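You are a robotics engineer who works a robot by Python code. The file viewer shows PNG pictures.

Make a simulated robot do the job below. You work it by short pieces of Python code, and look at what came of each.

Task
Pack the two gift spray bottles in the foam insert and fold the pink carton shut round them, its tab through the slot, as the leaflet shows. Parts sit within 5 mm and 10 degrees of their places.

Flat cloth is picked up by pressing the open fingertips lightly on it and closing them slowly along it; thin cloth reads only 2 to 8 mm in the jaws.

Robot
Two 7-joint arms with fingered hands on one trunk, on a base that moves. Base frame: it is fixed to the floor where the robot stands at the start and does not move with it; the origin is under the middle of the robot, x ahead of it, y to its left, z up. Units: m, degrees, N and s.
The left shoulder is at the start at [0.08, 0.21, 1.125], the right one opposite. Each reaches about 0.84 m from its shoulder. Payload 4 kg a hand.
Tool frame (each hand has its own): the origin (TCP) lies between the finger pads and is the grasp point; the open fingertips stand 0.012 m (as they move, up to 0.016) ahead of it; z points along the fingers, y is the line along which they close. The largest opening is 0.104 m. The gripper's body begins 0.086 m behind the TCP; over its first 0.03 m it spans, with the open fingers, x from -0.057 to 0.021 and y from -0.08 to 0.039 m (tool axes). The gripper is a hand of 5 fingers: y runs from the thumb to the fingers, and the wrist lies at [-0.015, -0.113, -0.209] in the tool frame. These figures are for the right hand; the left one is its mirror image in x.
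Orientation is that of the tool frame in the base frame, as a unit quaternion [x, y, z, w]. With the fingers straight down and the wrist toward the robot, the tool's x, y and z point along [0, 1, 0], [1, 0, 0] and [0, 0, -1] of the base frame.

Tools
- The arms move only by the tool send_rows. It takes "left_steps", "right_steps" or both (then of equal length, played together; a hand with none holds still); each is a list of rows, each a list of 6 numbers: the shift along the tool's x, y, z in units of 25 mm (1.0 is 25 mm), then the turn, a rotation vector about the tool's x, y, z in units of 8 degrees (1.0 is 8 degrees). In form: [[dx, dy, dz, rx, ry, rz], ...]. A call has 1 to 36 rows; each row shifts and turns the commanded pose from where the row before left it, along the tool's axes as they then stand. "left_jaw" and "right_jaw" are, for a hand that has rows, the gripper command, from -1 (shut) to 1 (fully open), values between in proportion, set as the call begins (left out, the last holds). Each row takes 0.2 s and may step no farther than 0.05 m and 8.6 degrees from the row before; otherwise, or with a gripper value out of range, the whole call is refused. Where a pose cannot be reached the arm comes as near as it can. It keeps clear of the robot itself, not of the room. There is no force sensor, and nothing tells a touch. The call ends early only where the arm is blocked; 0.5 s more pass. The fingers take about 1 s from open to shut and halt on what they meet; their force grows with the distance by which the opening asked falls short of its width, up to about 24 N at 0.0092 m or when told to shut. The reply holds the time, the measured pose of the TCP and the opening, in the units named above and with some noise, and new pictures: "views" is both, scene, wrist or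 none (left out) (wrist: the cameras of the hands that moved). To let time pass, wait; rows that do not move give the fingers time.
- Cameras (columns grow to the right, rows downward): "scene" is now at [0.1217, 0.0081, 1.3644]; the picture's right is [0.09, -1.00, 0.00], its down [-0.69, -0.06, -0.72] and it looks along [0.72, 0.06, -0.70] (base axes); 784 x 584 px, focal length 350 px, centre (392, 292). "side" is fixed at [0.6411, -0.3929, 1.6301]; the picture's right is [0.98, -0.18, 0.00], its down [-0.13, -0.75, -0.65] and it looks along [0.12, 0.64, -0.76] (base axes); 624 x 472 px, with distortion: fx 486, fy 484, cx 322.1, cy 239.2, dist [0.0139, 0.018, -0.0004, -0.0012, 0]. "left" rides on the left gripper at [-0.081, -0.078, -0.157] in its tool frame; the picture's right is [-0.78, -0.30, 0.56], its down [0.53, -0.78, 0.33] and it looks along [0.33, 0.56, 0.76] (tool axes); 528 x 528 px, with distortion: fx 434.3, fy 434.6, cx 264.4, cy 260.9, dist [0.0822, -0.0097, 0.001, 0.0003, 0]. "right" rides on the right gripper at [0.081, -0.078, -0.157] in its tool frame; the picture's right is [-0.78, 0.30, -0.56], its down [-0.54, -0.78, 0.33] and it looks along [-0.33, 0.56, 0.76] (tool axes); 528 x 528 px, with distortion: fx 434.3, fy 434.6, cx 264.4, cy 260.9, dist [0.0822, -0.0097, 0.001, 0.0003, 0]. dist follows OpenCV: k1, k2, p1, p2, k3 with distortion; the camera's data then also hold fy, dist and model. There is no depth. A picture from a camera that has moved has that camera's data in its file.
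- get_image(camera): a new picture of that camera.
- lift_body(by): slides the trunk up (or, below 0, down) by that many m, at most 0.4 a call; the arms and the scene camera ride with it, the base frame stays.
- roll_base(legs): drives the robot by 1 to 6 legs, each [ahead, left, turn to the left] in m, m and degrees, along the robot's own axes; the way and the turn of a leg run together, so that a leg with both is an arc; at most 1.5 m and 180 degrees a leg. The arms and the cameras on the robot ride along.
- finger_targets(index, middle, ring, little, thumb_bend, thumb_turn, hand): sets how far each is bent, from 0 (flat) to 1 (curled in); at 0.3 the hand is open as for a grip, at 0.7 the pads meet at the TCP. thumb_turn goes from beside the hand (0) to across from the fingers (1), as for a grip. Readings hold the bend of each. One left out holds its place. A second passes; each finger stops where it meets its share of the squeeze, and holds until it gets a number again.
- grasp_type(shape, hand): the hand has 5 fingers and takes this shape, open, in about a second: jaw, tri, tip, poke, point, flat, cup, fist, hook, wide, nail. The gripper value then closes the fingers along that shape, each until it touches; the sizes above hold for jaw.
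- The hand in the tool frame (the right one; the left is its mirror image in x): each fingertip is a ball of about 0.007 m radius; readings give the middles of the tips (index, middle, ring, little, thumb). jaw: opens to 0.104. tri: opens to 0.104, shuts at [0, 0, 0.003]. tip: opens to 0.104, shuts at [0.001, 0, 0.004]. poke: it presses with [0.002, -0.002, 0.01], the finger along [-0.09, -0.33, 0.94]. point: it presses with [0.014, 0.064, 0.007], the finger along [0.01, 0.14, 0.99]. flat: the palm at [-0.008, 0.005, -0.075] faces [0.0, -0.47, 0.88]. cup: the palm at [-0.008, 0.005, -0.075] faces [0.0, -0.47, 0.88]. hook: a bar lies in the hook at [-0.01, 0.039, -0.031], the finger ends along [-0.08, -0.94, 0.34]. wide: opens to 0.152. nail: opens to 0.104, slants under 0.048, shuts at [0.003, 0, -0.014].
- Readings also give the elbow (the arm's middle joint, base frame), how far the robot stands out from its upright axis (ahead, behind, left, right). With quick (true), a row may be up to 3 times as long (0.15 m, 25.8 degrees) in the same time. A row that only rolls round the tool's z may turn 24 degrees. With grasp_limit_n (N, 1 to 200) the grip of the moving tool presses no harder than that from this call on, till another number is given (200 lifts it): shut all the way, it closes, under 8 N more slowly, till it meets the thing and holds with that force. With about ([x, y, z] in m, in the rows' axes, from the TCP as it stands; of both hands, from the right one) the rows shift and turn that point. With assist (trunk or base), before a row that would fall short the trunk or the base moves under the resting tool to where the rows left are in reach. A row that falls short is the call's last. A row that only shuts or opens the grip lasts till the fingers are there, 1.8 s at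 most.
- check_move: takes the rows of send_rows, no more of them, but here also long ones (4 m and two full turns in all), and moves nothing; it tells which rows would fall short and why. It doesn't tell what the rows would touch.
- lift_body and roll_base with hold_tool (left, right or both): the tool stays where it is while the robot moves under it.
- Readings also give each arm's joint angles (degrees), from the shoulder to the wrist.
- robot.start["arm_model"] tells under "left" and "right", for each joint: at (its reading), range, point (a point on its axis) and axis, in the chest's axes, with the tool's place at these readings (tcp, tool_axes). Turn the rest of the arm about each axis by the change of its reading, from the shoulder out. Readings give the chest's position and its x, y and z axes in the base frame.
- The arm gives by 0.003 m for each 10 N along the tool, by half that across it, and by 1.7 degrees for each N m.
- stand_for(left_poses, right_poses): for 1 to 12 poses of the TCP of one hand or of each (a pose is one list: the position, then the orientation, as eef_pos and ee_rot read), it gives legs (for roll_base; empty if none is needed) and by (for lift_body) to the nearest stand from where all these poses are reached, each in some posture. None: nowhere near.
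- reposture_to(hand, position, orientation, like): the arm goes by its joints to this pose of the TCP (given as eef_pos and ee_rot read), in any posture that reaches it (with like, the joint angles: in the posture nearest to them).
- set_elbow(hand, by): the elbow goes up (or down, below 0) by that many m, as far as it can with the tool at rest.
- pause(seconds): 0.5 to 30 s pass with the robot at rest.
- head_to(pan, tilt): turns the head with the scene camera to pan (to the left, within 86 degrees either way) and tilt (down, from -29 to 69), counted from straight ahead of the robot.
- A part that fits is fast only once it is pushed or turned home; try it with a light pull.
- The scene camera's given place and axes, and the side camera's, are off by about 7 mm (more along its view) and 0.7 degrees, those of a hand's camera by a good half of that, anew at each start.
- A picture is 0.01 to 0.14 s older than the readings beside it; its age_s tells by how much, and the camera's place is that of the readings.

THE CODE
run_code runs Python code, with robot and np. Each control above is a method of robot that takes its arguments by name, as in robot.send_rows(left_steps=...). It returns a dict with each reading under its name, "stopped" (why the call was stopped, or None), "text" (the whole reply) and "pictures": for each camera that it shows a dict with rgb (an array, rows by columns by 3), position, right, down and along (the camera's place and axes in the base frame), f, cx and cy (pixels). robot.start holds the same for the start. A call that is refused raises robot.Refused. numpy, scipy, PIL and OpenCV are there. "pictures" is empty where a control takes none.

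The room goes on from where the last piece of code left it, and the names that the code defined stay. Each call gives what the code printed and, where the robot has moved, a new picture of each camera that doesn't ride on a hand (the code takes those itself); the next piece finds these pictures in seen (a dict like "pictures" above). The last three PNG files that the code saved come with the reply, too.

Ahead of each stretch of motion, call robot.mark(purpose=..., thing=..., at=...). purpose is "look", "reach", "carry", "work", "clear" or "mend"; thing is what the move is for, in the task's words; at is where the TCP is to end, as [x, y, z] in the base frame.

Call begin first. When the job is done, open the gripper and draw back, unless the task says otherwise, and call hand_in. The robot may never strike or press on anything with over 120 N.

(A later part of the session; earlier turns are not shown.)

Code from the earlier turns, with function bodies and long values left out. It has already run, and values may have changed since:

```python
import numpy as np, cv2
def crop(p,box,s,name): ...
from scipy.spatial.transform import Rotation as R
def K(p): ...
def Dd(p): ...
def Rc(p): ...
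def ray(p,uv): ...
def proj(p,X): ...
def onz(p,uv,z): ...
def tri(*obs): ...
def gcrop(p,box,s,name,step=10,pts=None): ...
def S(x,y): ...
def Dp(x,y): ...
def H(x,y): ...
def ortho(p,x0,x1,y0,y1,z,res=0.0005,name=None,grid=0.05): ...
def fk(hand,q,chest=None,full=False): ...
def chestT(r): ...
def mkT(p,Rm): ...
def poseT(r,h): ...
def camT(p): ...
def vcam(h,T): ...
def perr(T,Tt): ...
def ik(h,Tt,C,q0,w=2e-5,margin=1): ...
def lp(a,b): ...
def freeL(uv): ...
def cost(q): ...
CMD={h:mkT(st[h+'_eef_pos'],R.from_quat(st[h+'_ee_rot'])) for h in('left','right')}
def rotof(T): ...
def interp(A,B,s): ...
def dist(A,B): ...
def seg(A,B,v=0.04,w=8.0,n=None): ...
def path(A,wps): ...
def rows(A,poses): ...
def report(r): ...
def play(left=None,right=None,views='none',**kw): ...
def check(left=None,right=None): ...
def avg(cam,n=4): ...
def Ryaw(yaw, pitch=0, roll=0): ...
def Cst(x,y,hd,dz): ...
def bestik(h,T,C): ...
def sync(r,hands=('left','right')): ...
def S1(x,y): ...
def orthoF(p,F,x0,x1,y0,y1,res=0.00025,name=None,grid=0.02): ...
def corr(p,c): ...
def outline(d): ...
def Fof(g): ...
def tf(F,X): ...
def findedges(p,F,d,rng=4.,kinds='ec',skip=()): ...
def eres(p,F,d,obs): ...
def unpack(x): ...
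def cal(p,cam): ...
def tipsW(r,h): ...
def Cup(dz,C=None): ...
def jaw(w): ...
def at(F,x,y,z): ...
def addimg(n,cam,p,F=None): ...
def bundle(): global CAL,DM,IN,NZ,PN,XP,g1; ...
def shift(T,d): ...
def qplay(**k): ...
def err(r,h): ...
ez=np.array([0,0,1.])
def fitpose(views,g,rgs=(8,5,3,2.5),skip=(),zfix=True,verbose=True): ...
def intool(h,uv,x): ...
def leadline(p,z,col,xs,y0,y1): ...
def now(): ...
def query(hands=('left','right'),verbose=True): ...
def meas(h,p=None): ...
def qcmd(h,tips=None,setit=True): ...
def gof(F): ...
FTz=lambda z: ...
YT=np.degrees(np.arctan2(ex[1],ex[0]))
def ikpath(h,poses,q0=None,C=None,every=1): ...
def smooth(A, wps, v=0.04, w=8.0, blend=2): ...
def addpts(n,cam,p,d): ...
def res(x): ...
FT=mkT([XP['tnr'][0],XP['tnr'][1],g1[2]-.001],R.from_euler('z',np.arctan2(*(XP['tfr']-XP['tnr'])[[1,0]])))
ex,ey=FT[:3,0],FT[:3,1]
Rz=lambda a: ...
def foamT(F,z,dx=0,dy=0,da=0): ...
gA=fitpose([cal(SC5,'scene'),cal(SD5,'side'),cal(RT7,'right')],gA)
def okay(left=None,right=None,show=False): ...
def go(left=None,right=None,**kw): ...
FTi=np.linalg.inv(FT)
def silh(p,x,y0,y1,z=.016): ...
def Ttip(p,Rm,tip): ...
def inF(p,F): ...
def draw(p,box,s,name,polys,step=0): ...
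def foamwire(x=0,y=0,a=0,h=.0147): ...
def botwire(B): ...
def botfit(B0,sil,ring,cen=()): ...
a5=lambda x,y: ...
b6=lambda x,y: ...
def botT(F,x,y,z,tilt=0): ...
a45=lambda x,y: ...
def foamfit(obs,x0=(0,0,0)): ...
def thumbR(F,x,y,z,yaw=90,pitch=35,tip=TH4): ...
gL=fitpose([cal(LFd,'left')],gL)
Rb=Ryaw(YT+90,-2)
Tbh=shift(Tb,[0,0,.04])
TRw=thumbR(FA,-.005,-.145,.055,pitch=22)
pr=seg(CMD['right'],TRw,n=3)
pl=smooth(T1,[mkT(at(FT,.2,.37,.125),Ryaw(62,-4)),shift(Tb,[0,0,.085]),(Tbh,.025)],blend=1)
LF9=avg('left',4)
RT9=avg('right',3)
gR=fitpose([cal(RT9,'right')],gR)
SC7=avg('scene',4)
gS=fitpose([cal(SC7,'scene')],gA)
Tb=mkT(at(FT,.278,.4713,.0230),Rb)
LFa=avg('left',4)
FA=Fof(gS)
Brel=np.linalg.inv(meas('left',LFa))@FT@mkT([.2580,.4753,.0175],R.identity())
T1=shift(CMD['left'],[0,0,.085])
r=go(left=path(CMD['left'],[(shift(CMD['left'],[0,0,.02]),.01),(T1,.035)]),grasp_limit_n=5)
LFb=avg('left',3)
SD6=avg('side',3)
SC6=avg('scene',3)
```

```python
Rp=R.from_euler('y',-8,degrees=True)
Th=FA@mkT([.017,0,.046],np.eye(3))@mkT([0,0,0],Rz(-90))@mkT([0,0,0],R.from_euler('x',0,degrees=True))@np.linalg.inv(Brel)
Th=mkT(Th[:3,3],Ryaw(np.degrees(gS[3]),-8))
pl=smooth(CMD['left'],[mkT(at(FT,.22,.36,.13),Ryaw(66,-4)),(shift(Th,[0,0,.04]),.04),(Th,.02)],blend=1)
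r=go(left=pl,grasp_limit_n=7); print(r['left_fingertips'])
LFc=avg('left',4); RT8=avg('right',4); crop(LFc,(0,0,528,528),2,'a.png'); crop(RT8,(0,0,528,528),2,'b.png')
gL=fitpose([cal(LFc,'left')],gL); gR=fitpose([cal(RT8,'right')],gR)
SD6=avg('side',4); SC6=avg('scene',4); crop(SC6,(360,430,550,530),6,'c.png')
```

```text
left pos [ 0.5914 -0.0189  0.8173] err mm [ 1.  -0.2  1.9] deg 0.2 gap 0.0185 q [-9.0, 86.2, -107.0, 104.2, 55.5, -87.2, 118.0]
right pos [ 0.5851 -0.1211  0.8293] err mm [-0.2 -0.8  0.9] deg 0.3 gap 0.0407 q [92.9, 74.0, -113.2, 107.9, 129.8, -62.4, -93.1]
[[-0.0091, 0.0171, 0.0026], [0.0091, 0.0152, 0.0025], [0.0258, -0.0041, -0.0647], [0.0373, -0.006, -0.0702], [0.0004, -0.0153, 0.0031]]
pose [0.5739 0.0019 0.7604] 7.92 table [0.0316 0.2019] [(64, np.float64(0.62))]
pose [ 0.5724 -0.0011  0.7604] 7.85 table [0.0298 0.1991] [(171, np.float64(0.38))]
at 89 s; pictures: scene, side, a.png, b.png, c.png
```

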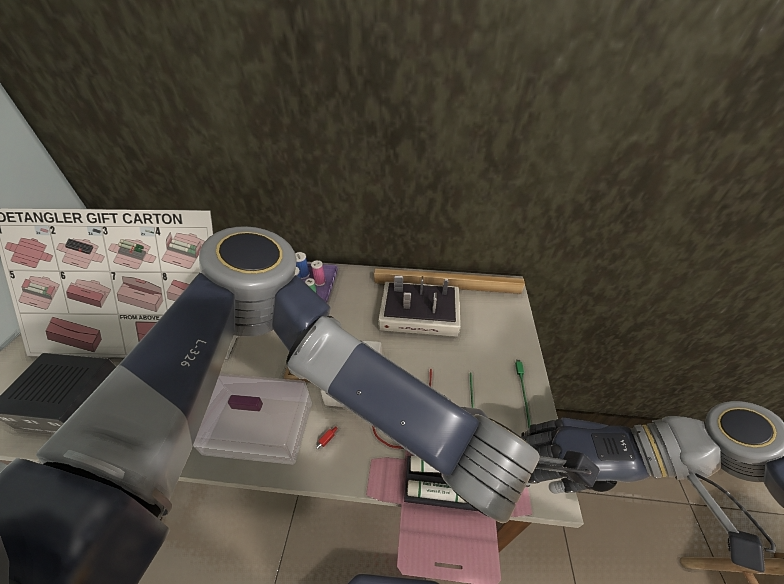

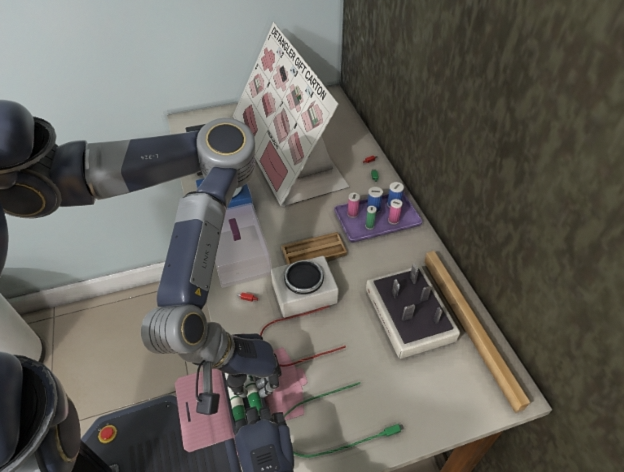

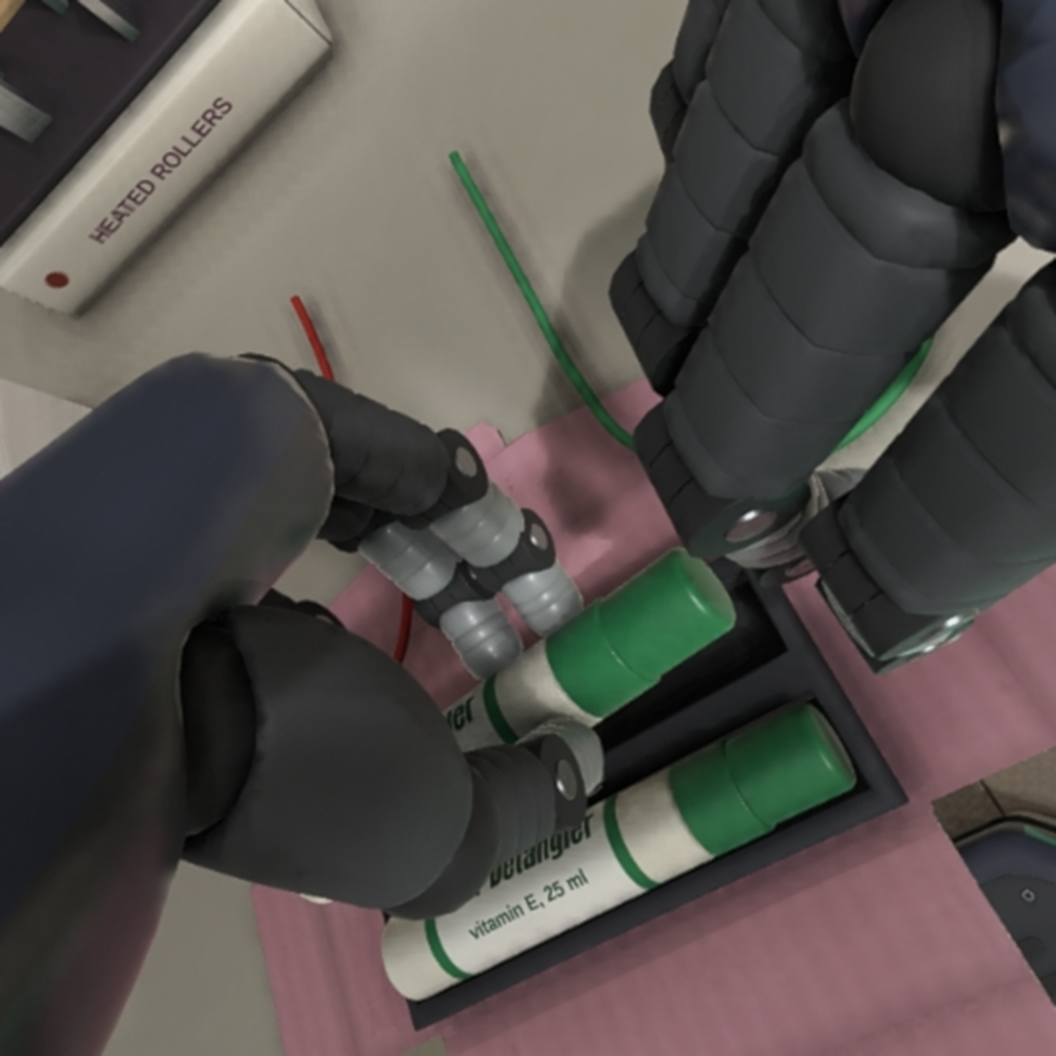

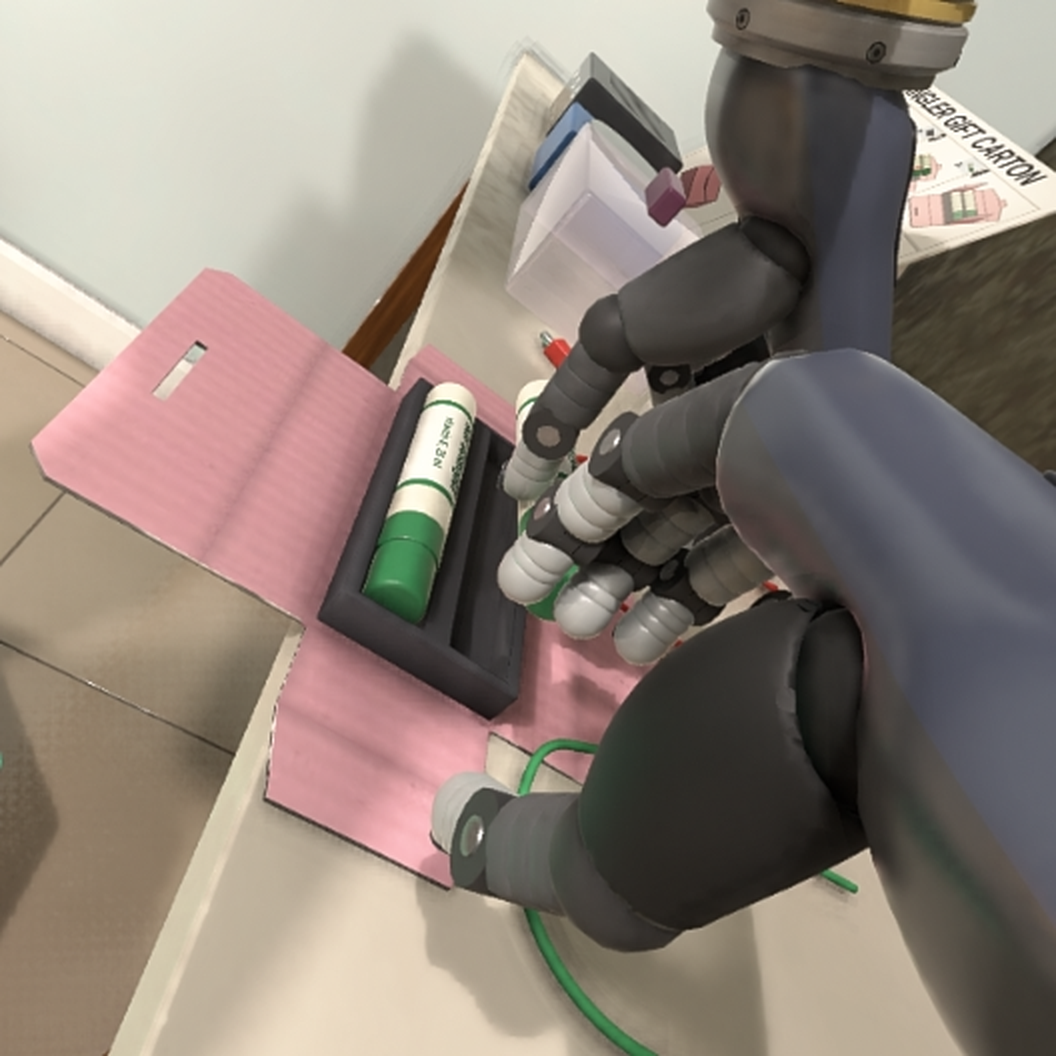

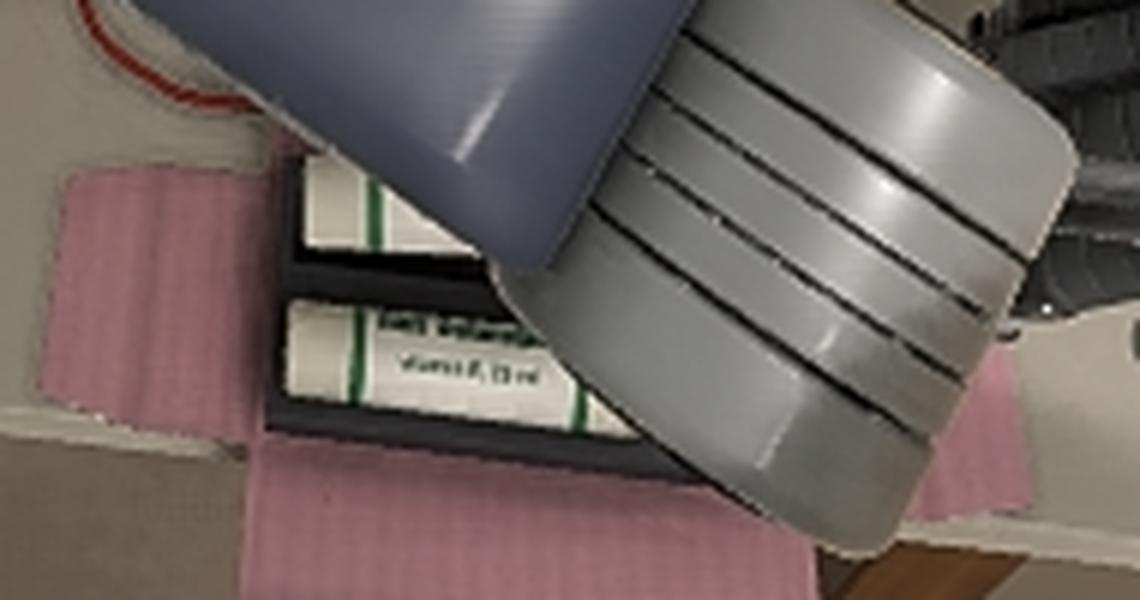

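```python
gS=fitpose([cal(SC6,'scene')],gS); gD=fitpose([cal(SD6,'side')],gS)
cL=inF(cal(LFc,'left'),Fof(gL)); cR=inF(cal(RT8,'right'),Fof(gR)); cS=inF(cal(SC6,'scene'),Fof(gS)); cD=inF(cal(SD6,'side'),Fof(gD))
B1=mkT([-.015,0,.0155],Rz(-90)); B2=np.linalg.inv(Fof(gL))@meas('left',LFc)@Brel; print(B2[:3,3])
draw(cL,(140,260,460,520),4,'a.png',foamwire(.001,-.0005)[2:]+botwire(B1)+botwire(B2))
draw(cS,(395,445,455,510),14,'b.png',foamwire(.001,-.0005)[2:]+botwire(B1)+botwire(B2))
draw(cR,(150,170,310,330),6,'c.png',foamwire(.001,-.0005)[2:]+botwire(B1)+botwire(B2))
```

```text
pose [ 0.5692 -0.0005  0.7604] 6.06 table [0.0267 0.2001] [(96, np.float64(0.53))]
pose [0.5716 0.0003 0.7604] 7.83 table [0.0291 0.2006] [(123, np.float64(0.35))]
[ 0.0167 -0.001   0.0475]
at 89 s; pictures: a.png, b.png, c.png
```

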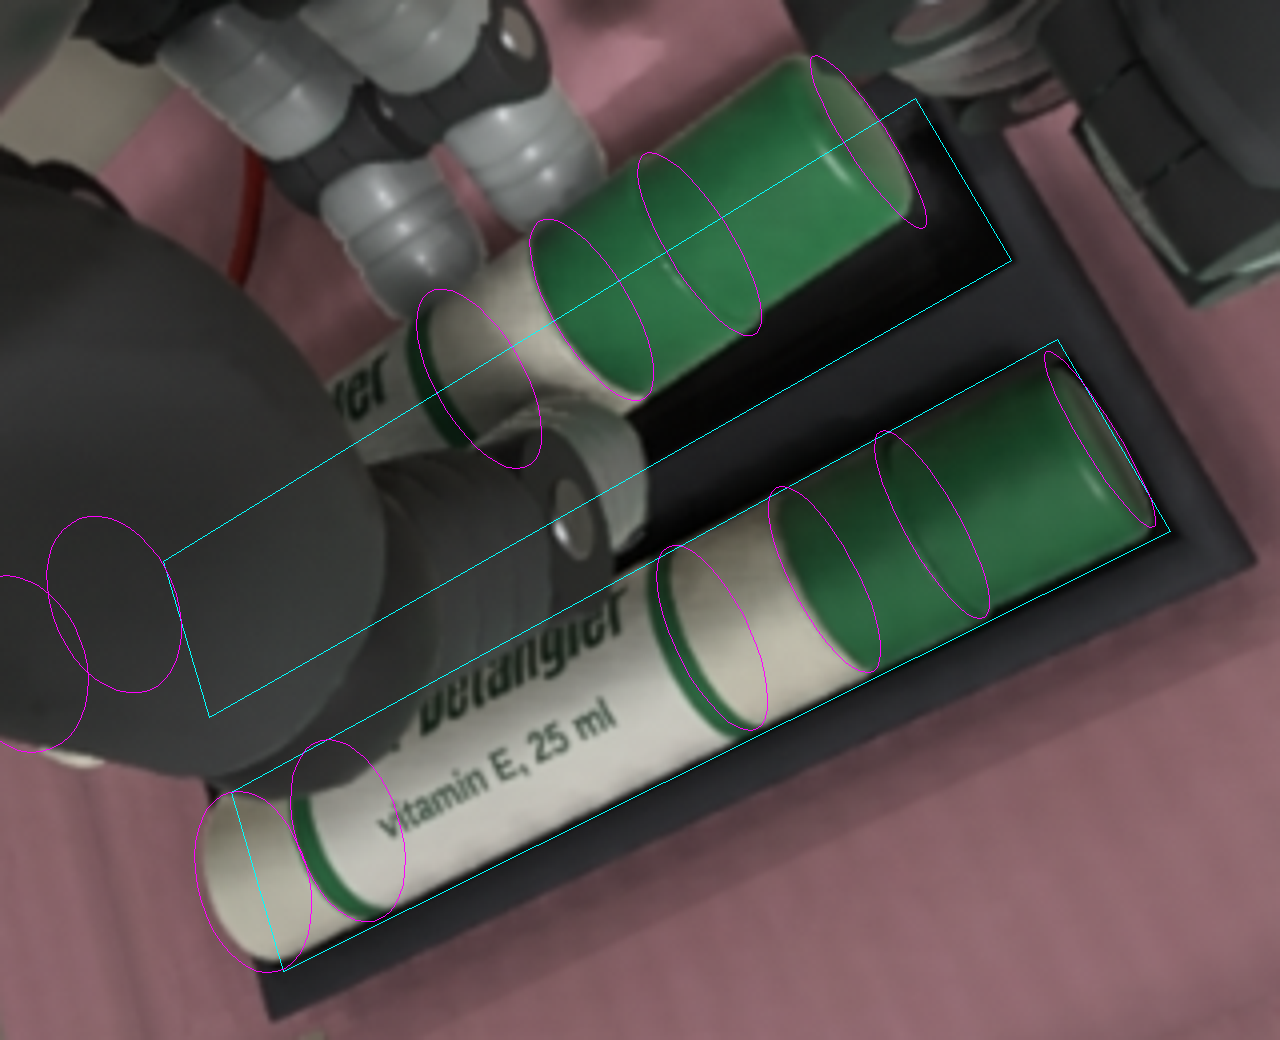

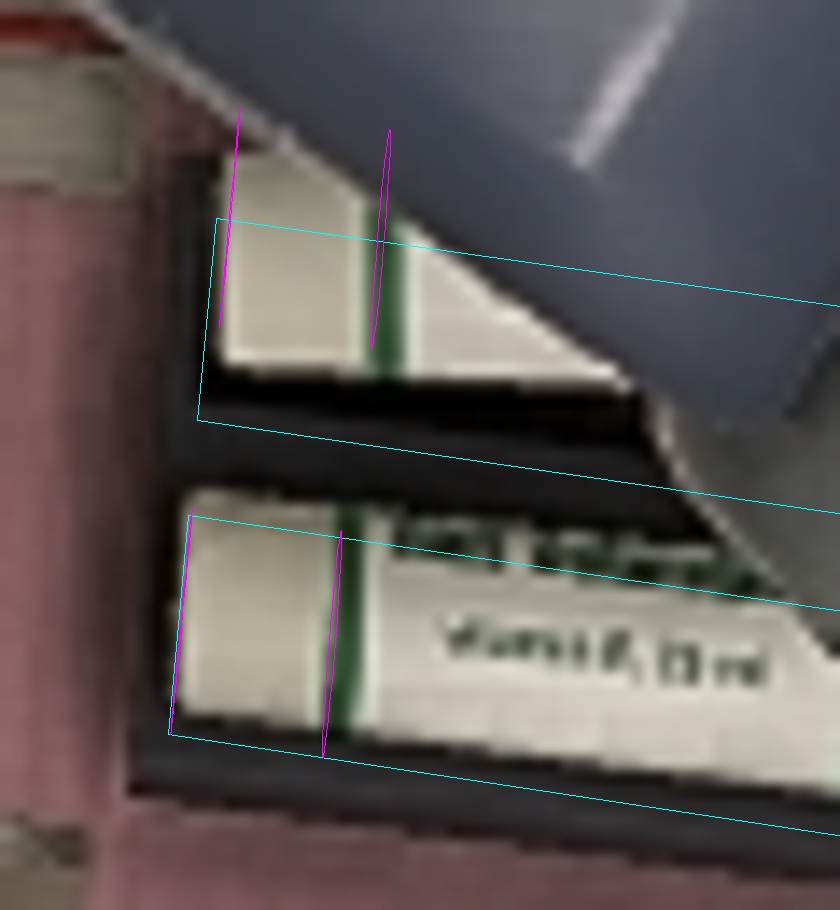

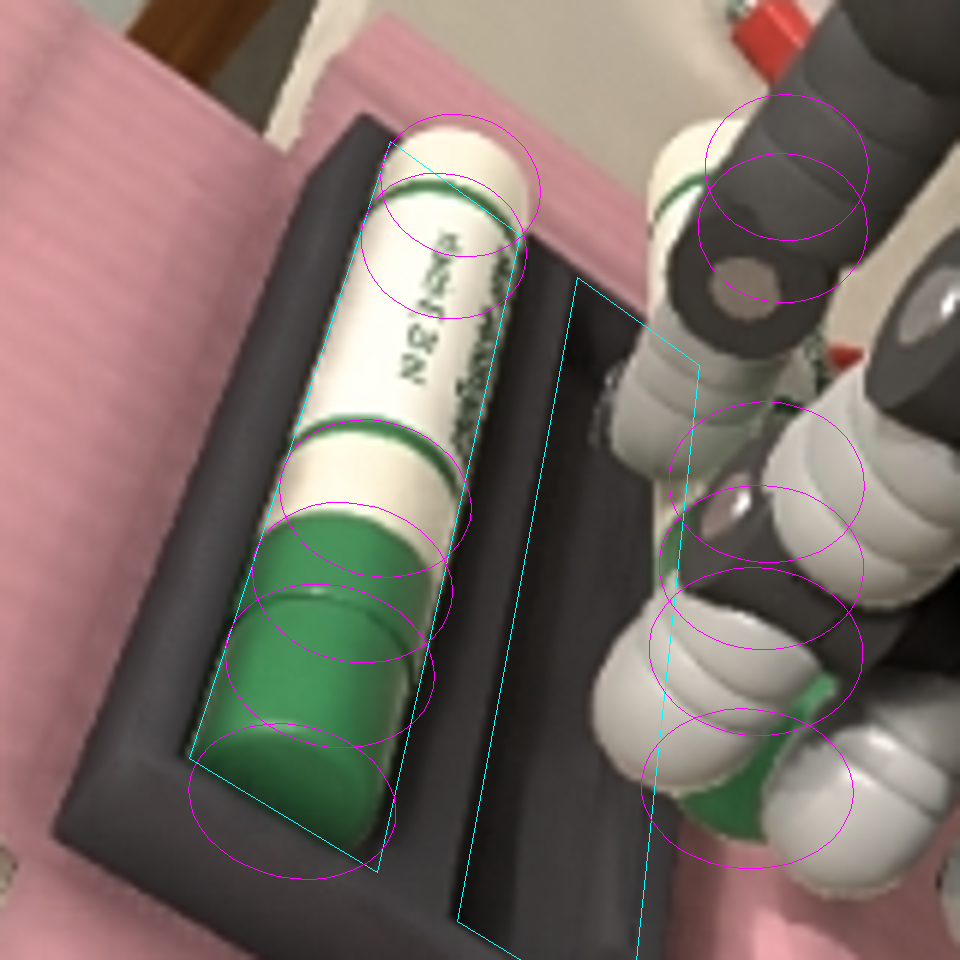

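```python
gS=np.array([.5726,.0006,gA[2],np.radians(8.0)]); cS=inF(cal(SC6,'scene'),Fof(gS))
a4=lambda x,y:(140+x/4-.5,260+y/4-.5); s14=lambda x,y:(395+x/14-.5,445+y/14-.5); r6=lambda x,y:(150+x/6-.5,170+y/6-.5); rr=.0107
Bq=botfit(B1,[(cL,a4(885,432),rr),(cL,a4(720,520),rr),(cL,a4(992,612),rr),(cL,a4(800,706),rr),(cL,a4(330,937),rr),(cS,s14(230,718),rr),(cS,s14(780,788),rr),(cS,s14(230,492),rr),(cR,r6(365,222),rr),(cR,r6(268,515),rr),(cR,r6(425,640),rr),(cR,r6(508,300),rr)],
 [(cL,a4(800,590),.0275),(cL,a4(690,660),.0115),(cL,a4(335,860),-.0455),(cS,s14(345,630),-.047),(cR,r6(440,186),-.047)])
Bn=botfit(B2,[(cL,a4(648,153),rr),(cL,a4(500,252),rr),(cL,a4(370,355),rr),(cL,a4(762,320),rr),(cL,a4(640,405),rr),(cL,a4(95,765),rr),(cS,s14(260,367),rr),(cS,s14(600,387),rr),(cS,s14(240,152),rr),(cR,r6(648,215),rr),(cR,r6(657,560),rr)],
 [(cL,a4(570,340),.0275),(cL,a4(445,390),.0115),(cS,s14(388,290),-.047),(cR,r6(685,187),-.047)])
draw(cL,(140,260,460,520),4,'a.png',botwire(Bq)+botwire(Bn)); draw(cR,(150,170,310,330),6,'c.png',botwire(Bq)+botwire(Bn))
```

```text
centre [-0.0148 -0.0011  0.0142] cap [-0.0156 -0.0643  0.015 ] foot [-0.0141  0.0621  0.0133] res [ 0.5  0.4 -0.2  0.1  0.2 -0.3 -0.   0.8  0.2 -0.1 -1.1 -0.8 -0.6 -0.5  0.5  0.7 -0.3]
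centre [ 0.0149 -0.0035  0.0465] cap [ 0.0166 -0.0664  0.0525] foot [0.0132 0.0594 0.0405] res [-0.3  0.6 -0.  -0.4 -0.  -0.6 -0.3  0.2  0.3  0.8  0.5 -0.2 -0.2  0.6 -0.6]
at 89 s; pictures: a.png, c.png
```

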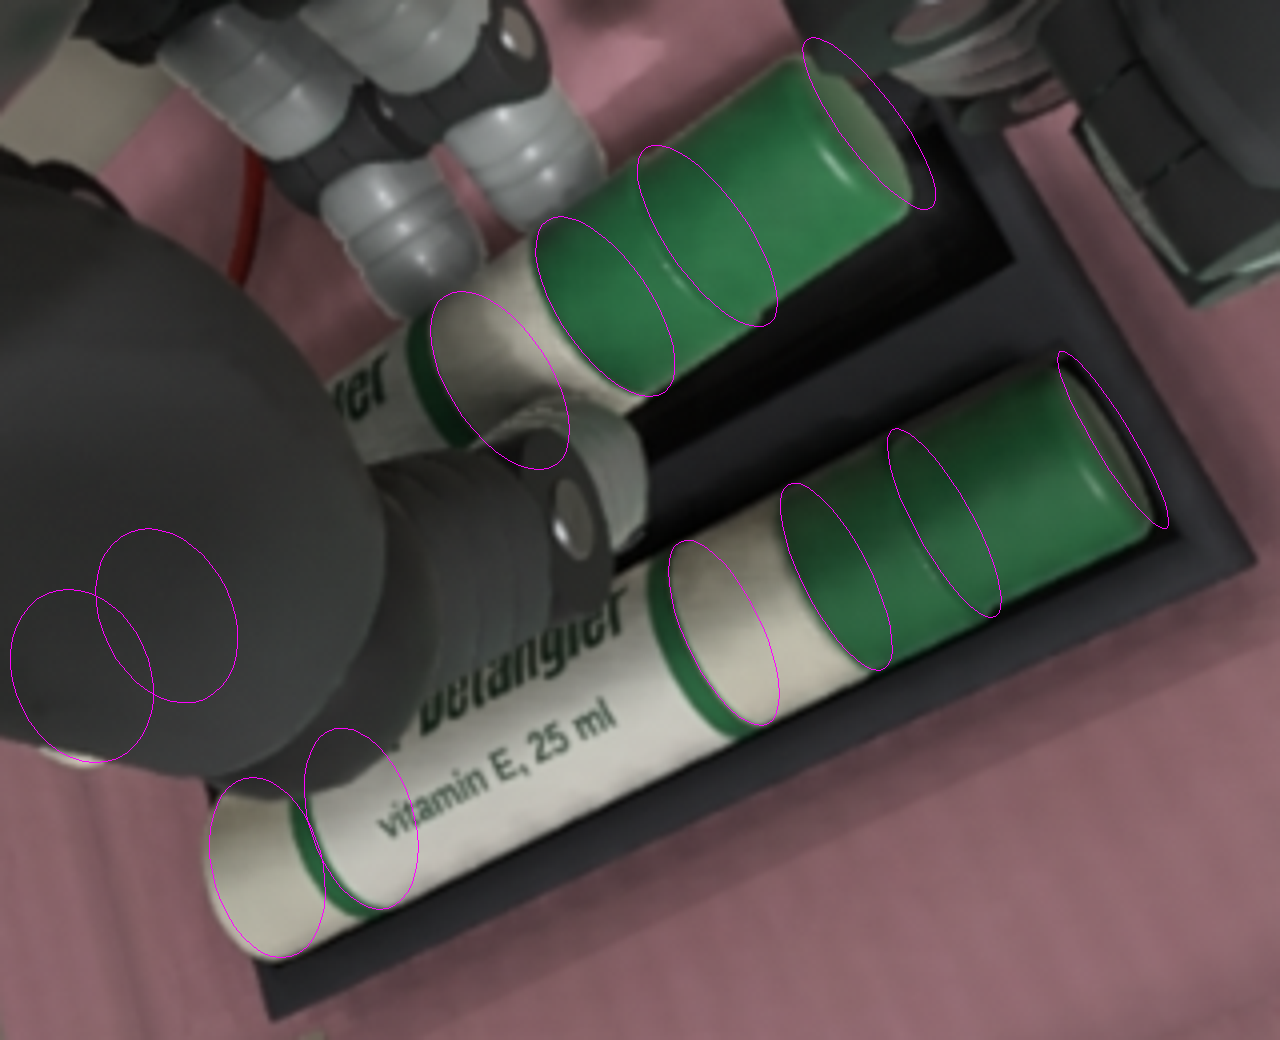

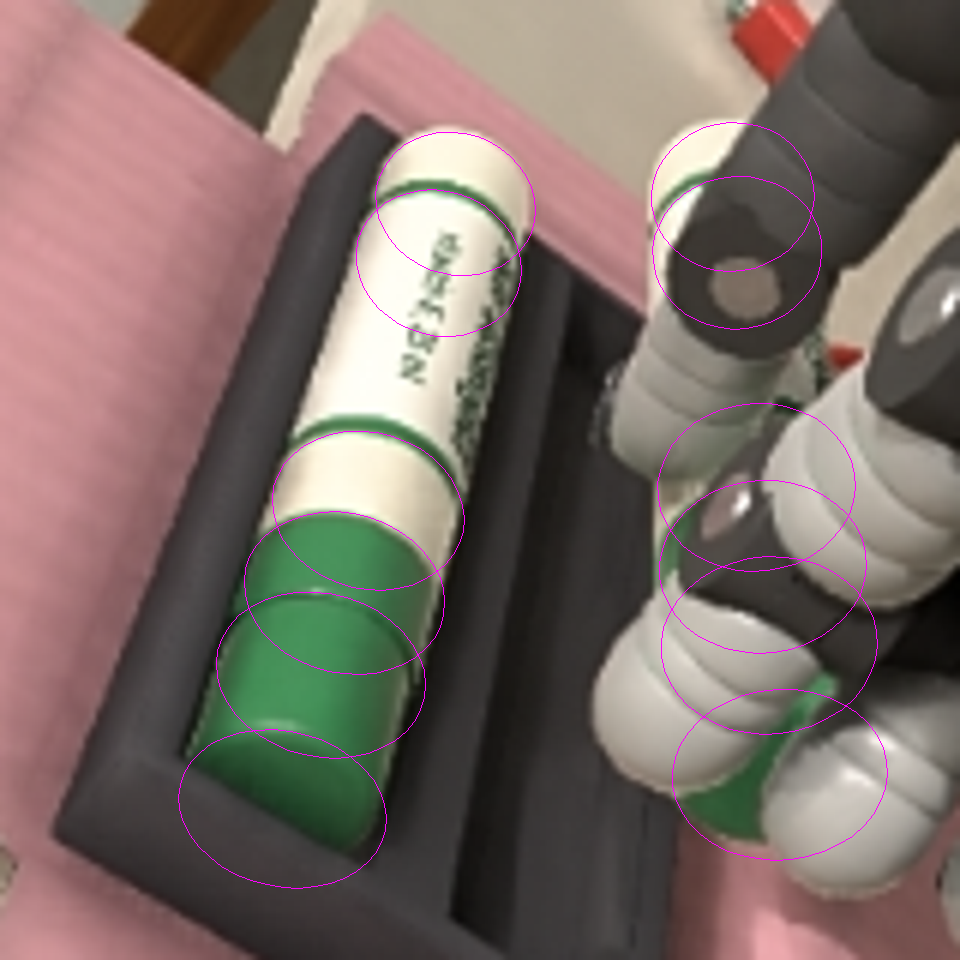

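```python
FL=Fof(gL); Bn2=shift(Bn,[0,.0003,0])
Brel=np.linalg.inv(meas('left',LFc))@FL@Bn2
off=(meas('left',LFc)-CMD['left'])[:3,3]; print(off)
def botT(F,x,y,z,tilt=0,yaw=-.5,roll=0):
    ax=Rz(yaw).apply([0,-np.cos(np.radians(tilt)),np.sin(np.radians(tilt))]); cur=Bn2[:3,0]
    v=np.cross(cur,ax); Rr=(R.from_rotvec(ax*np.radians(roll))*R.from_rotvec(v/np.linalg.norm(v)*np.arcsin(np.linalg.norm(v)))).as_matrix()
    return F@mkT([x,y,z],Rr@Bn2[:3,:3])@np.linalg.inv(Brel)
tp=np.array(r['left_fingertips'])[[0,1,4]]
for ro in(0,4,-4): print(ro,tf(np.linalg.inv(FL)@botT(FL,.0172,-.0009,.021,1,roll=ro),tp).round(4).tolist())
Ta=shift(botT(FL,.0172,-.0009,.030,1.5),-off*.5); Tb_=shift(botT(FL,.0172,-.0009,.0215,1),-off*.5)
r=go(left=seg(CMD['left'],Ta,n=3)+seg(Ta,Tb_,n=3)); print(r['left_fingertips'],tf(np.linalg.inv(FL),tipsW(r,'left'))[[0,1,4]])
LFd=avg('left',4); RT9=avg('right',4); gL=fitpose([cal(LFd,'left')],gL); gR=fitpose([cal(RT9,'right')],gR); SC6=avg('scene',4)
cL=inF(cal(LFd,'left'),Fof(gL)); cR=inF(cal(RT9,'right'),Fof(gR)); B=np.linalg.inv(Fof(gL))@meas('left',LFd)@Brel; print(B[:3,3])
draw(cL,(140,260,460,528),4,'a.png',foamwire(.001,-.0007,-.5)[2:]); draw(cR,(150,170,310,370),6,'b.png',[]); crop(SC6,(385,440,465,515),12,'c.png')
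```

```text
[0.002  0.0004 0.0017]
0 [[0.0334, -0.0303, 0.024], [0.0322, -0.0121, 0.0257], [0.0016, -0.02, 0.0288]]
4 [[0.0332, -0.0303, 0.0251], [0.0318, -0.0121, 0.0267], [0.0011, -0.02, 0.0277]]
-4 [[0.0335, -0.0303, 0.0228], [0.0325, -0.0121, 0.0246], [0.0022, -0.02, 0.0298]]
left pos [ 0.5937 -0.0158  0.7911] err mm [0.9 0.9 1.4] deg 0.3 gap 0.0186 q [-11.8, 83.7, -109.8, 99.9, 54.5, -87.1, 115.1]
right pos [ 0.5851 -0.1211  0.8294] err mm [-0.2 -0.8  1. ] deg 0.3 gap 0.0407 q [92.9, 74.0, -113.2, 107.9, 129.8, -62.4, -93.1]
[[-0.0091, 0.0171, 0.0026], [0.0091, 0.0152, 0.0033], [0.0258, -0.0041, -0.0647], [0.0373, -0.006, -0.0702], [0.0004, -0.0153, 0.0031]] [[ 0.0335 -0.0296  0.0251]
 [ 0.0321 -0.0113  0.026 ]
 [ 0.0016 -0.0193  0.0298]]
pose [0.573  0.0014 0.7604] 7.77 table [0.0307 0.2014] [(45, np.float64(0.78))]
pose [ 0.5725 -0.0011  0.7604] 7.83 table [0.0298 0.1991] [(159, np.float64(0.38))]
[ 0.0178 -0.001   0.0227]
at 93 s; pictures: scene, side, a.png, b.png, c.png
```

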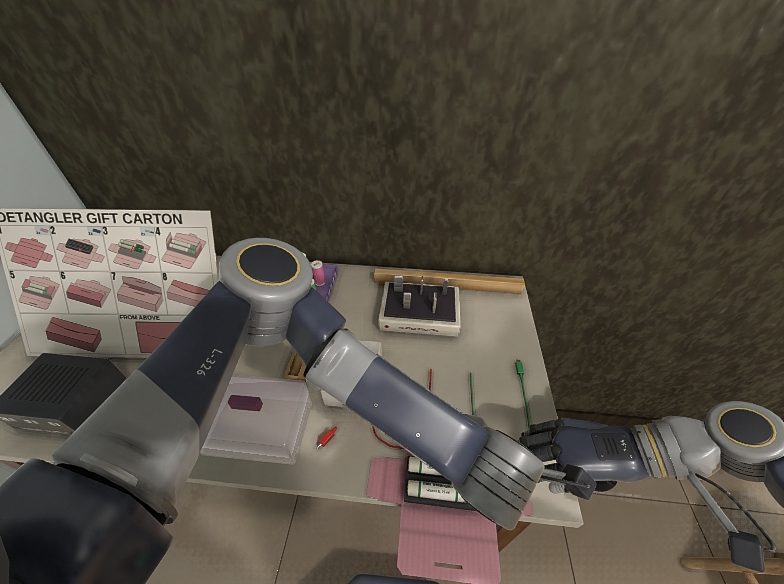

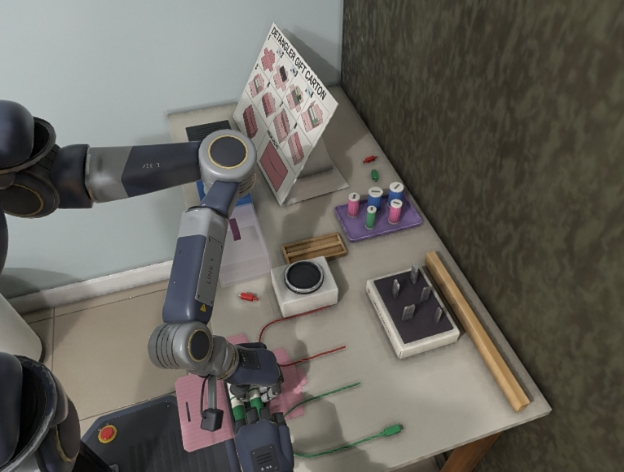

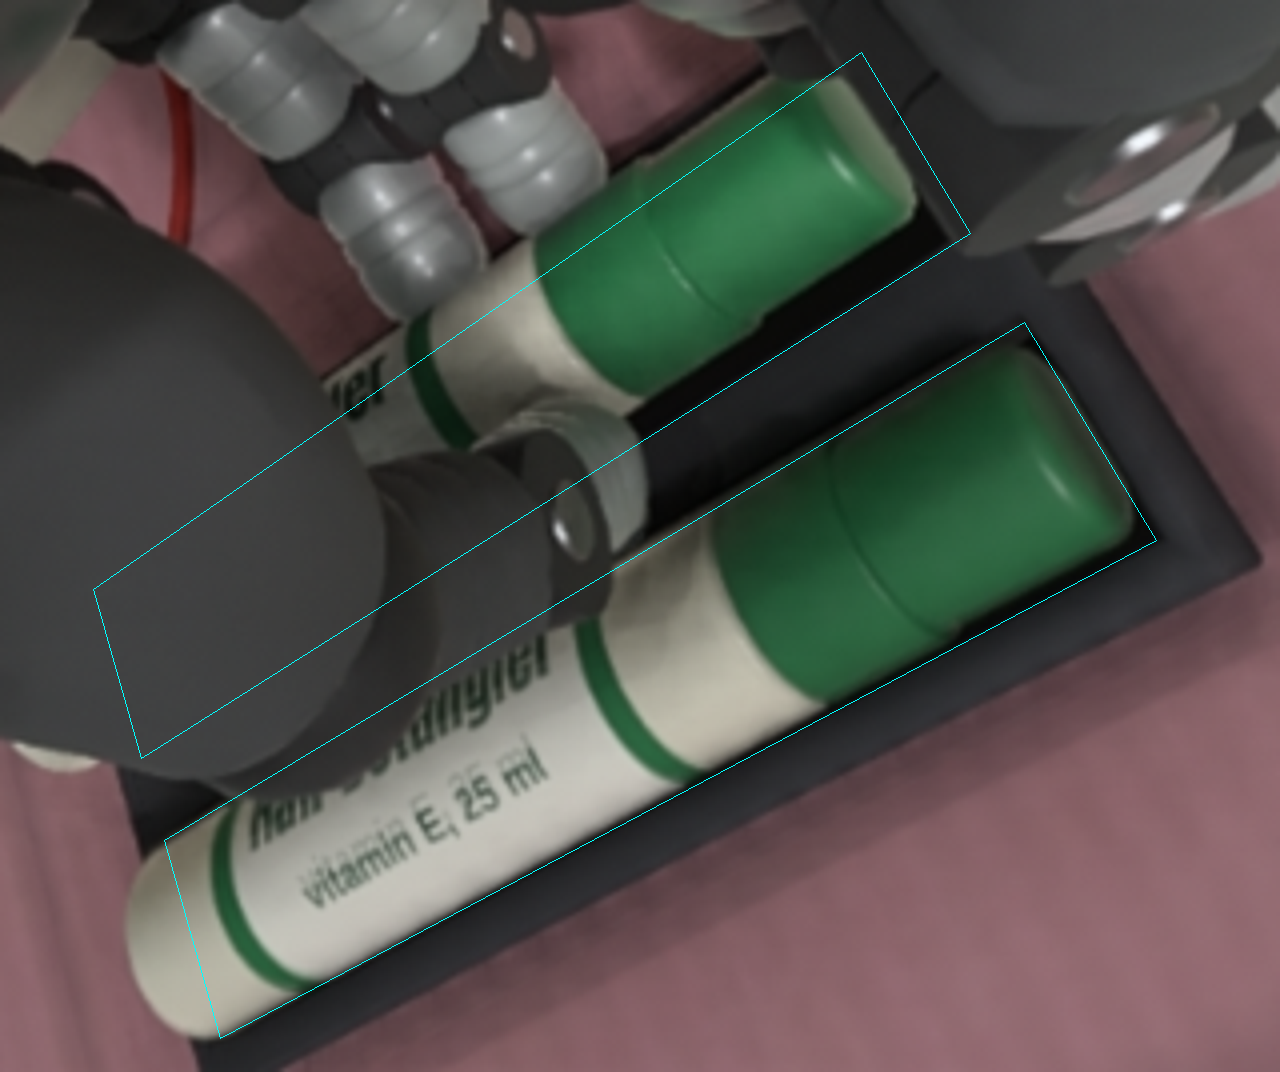

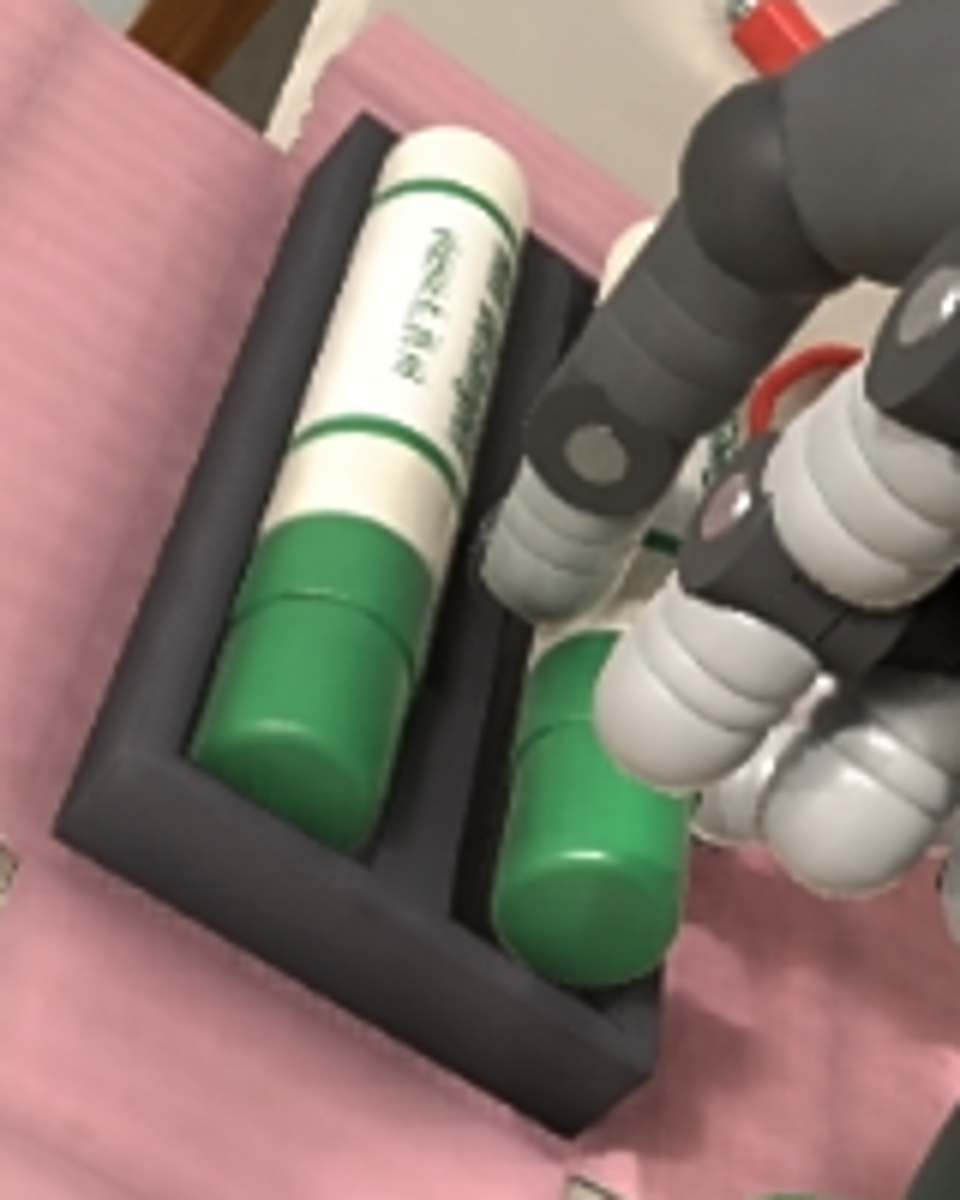

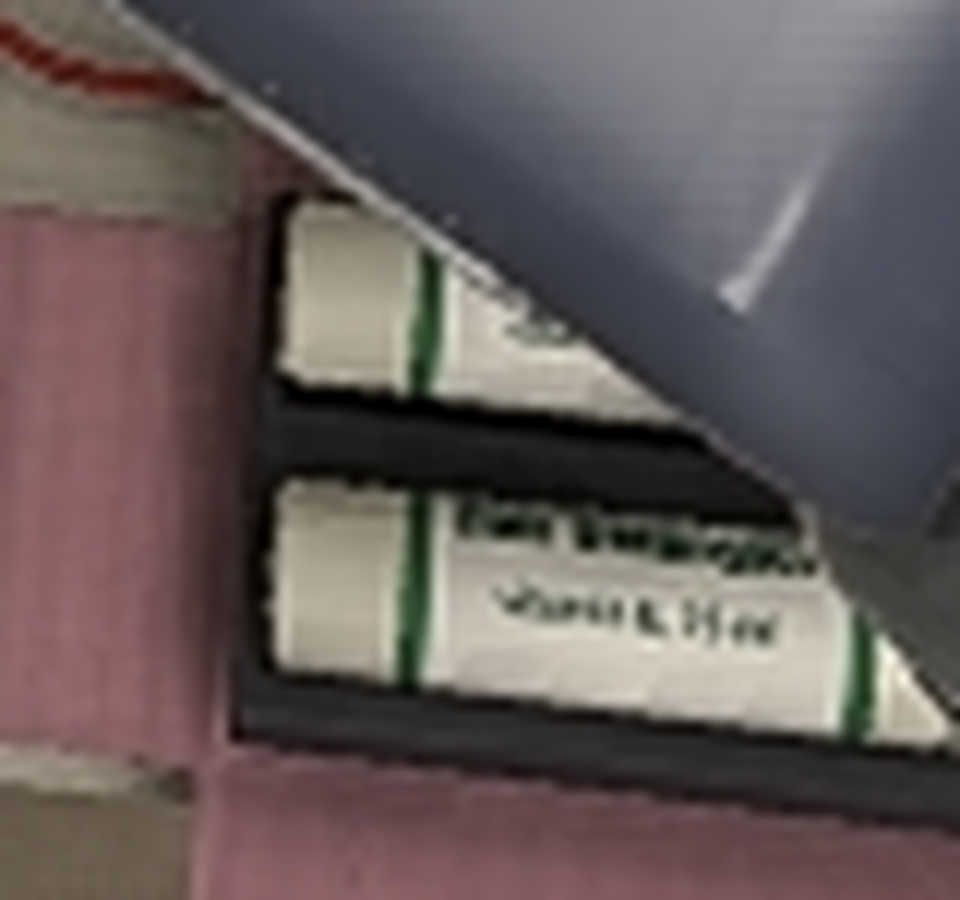

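```python
cx_,cy_=FL[:3,0],FL[:3,1]
T1=shift(CMD['left'],-cy_*.0020); T2=shift(T1,-ez*.0022-cx_*.0004)
r=go(left=[T1,T2]); print(tf(np.linalg.inv(FL),tipsW(r,'left'))[[0,1,4]])
LFd=avg('left',3); SC6=avg('scene',4); RT9=avg('right',3)
crop(LFd,(140,260,460,528),4,'a.png'); crop(SC6,(385,440,465,515),12,'c.png'); crop(RT9,(150,170,310,370),6,'b.png')
```

```text
left pos [ 0.594  -0.0169  0.7909] err mm [1.4 1.9 3.4] deg 0.3 gap 0.0197 q [-12.0, 83.6, -109.7, 99.6, 54.3, -87.2, 115.1]
right pos [ 0.5849 -0.1209  0.8295] err mm [-0.4 -0.6  1.1] deg 0.3 gap 0.0407 q [92.9, 74.0, -113.2, 107.9, 129.8, -62.4, -93.1]
[[ 0.033  -0.0296  0.0247]
 [ 0.0325 -0.0136  0.0265]
 [ 0.0013 -0.0222  0.0298]]
at 94 s; pictures: scene, side, a.png, c.png, b.png
```

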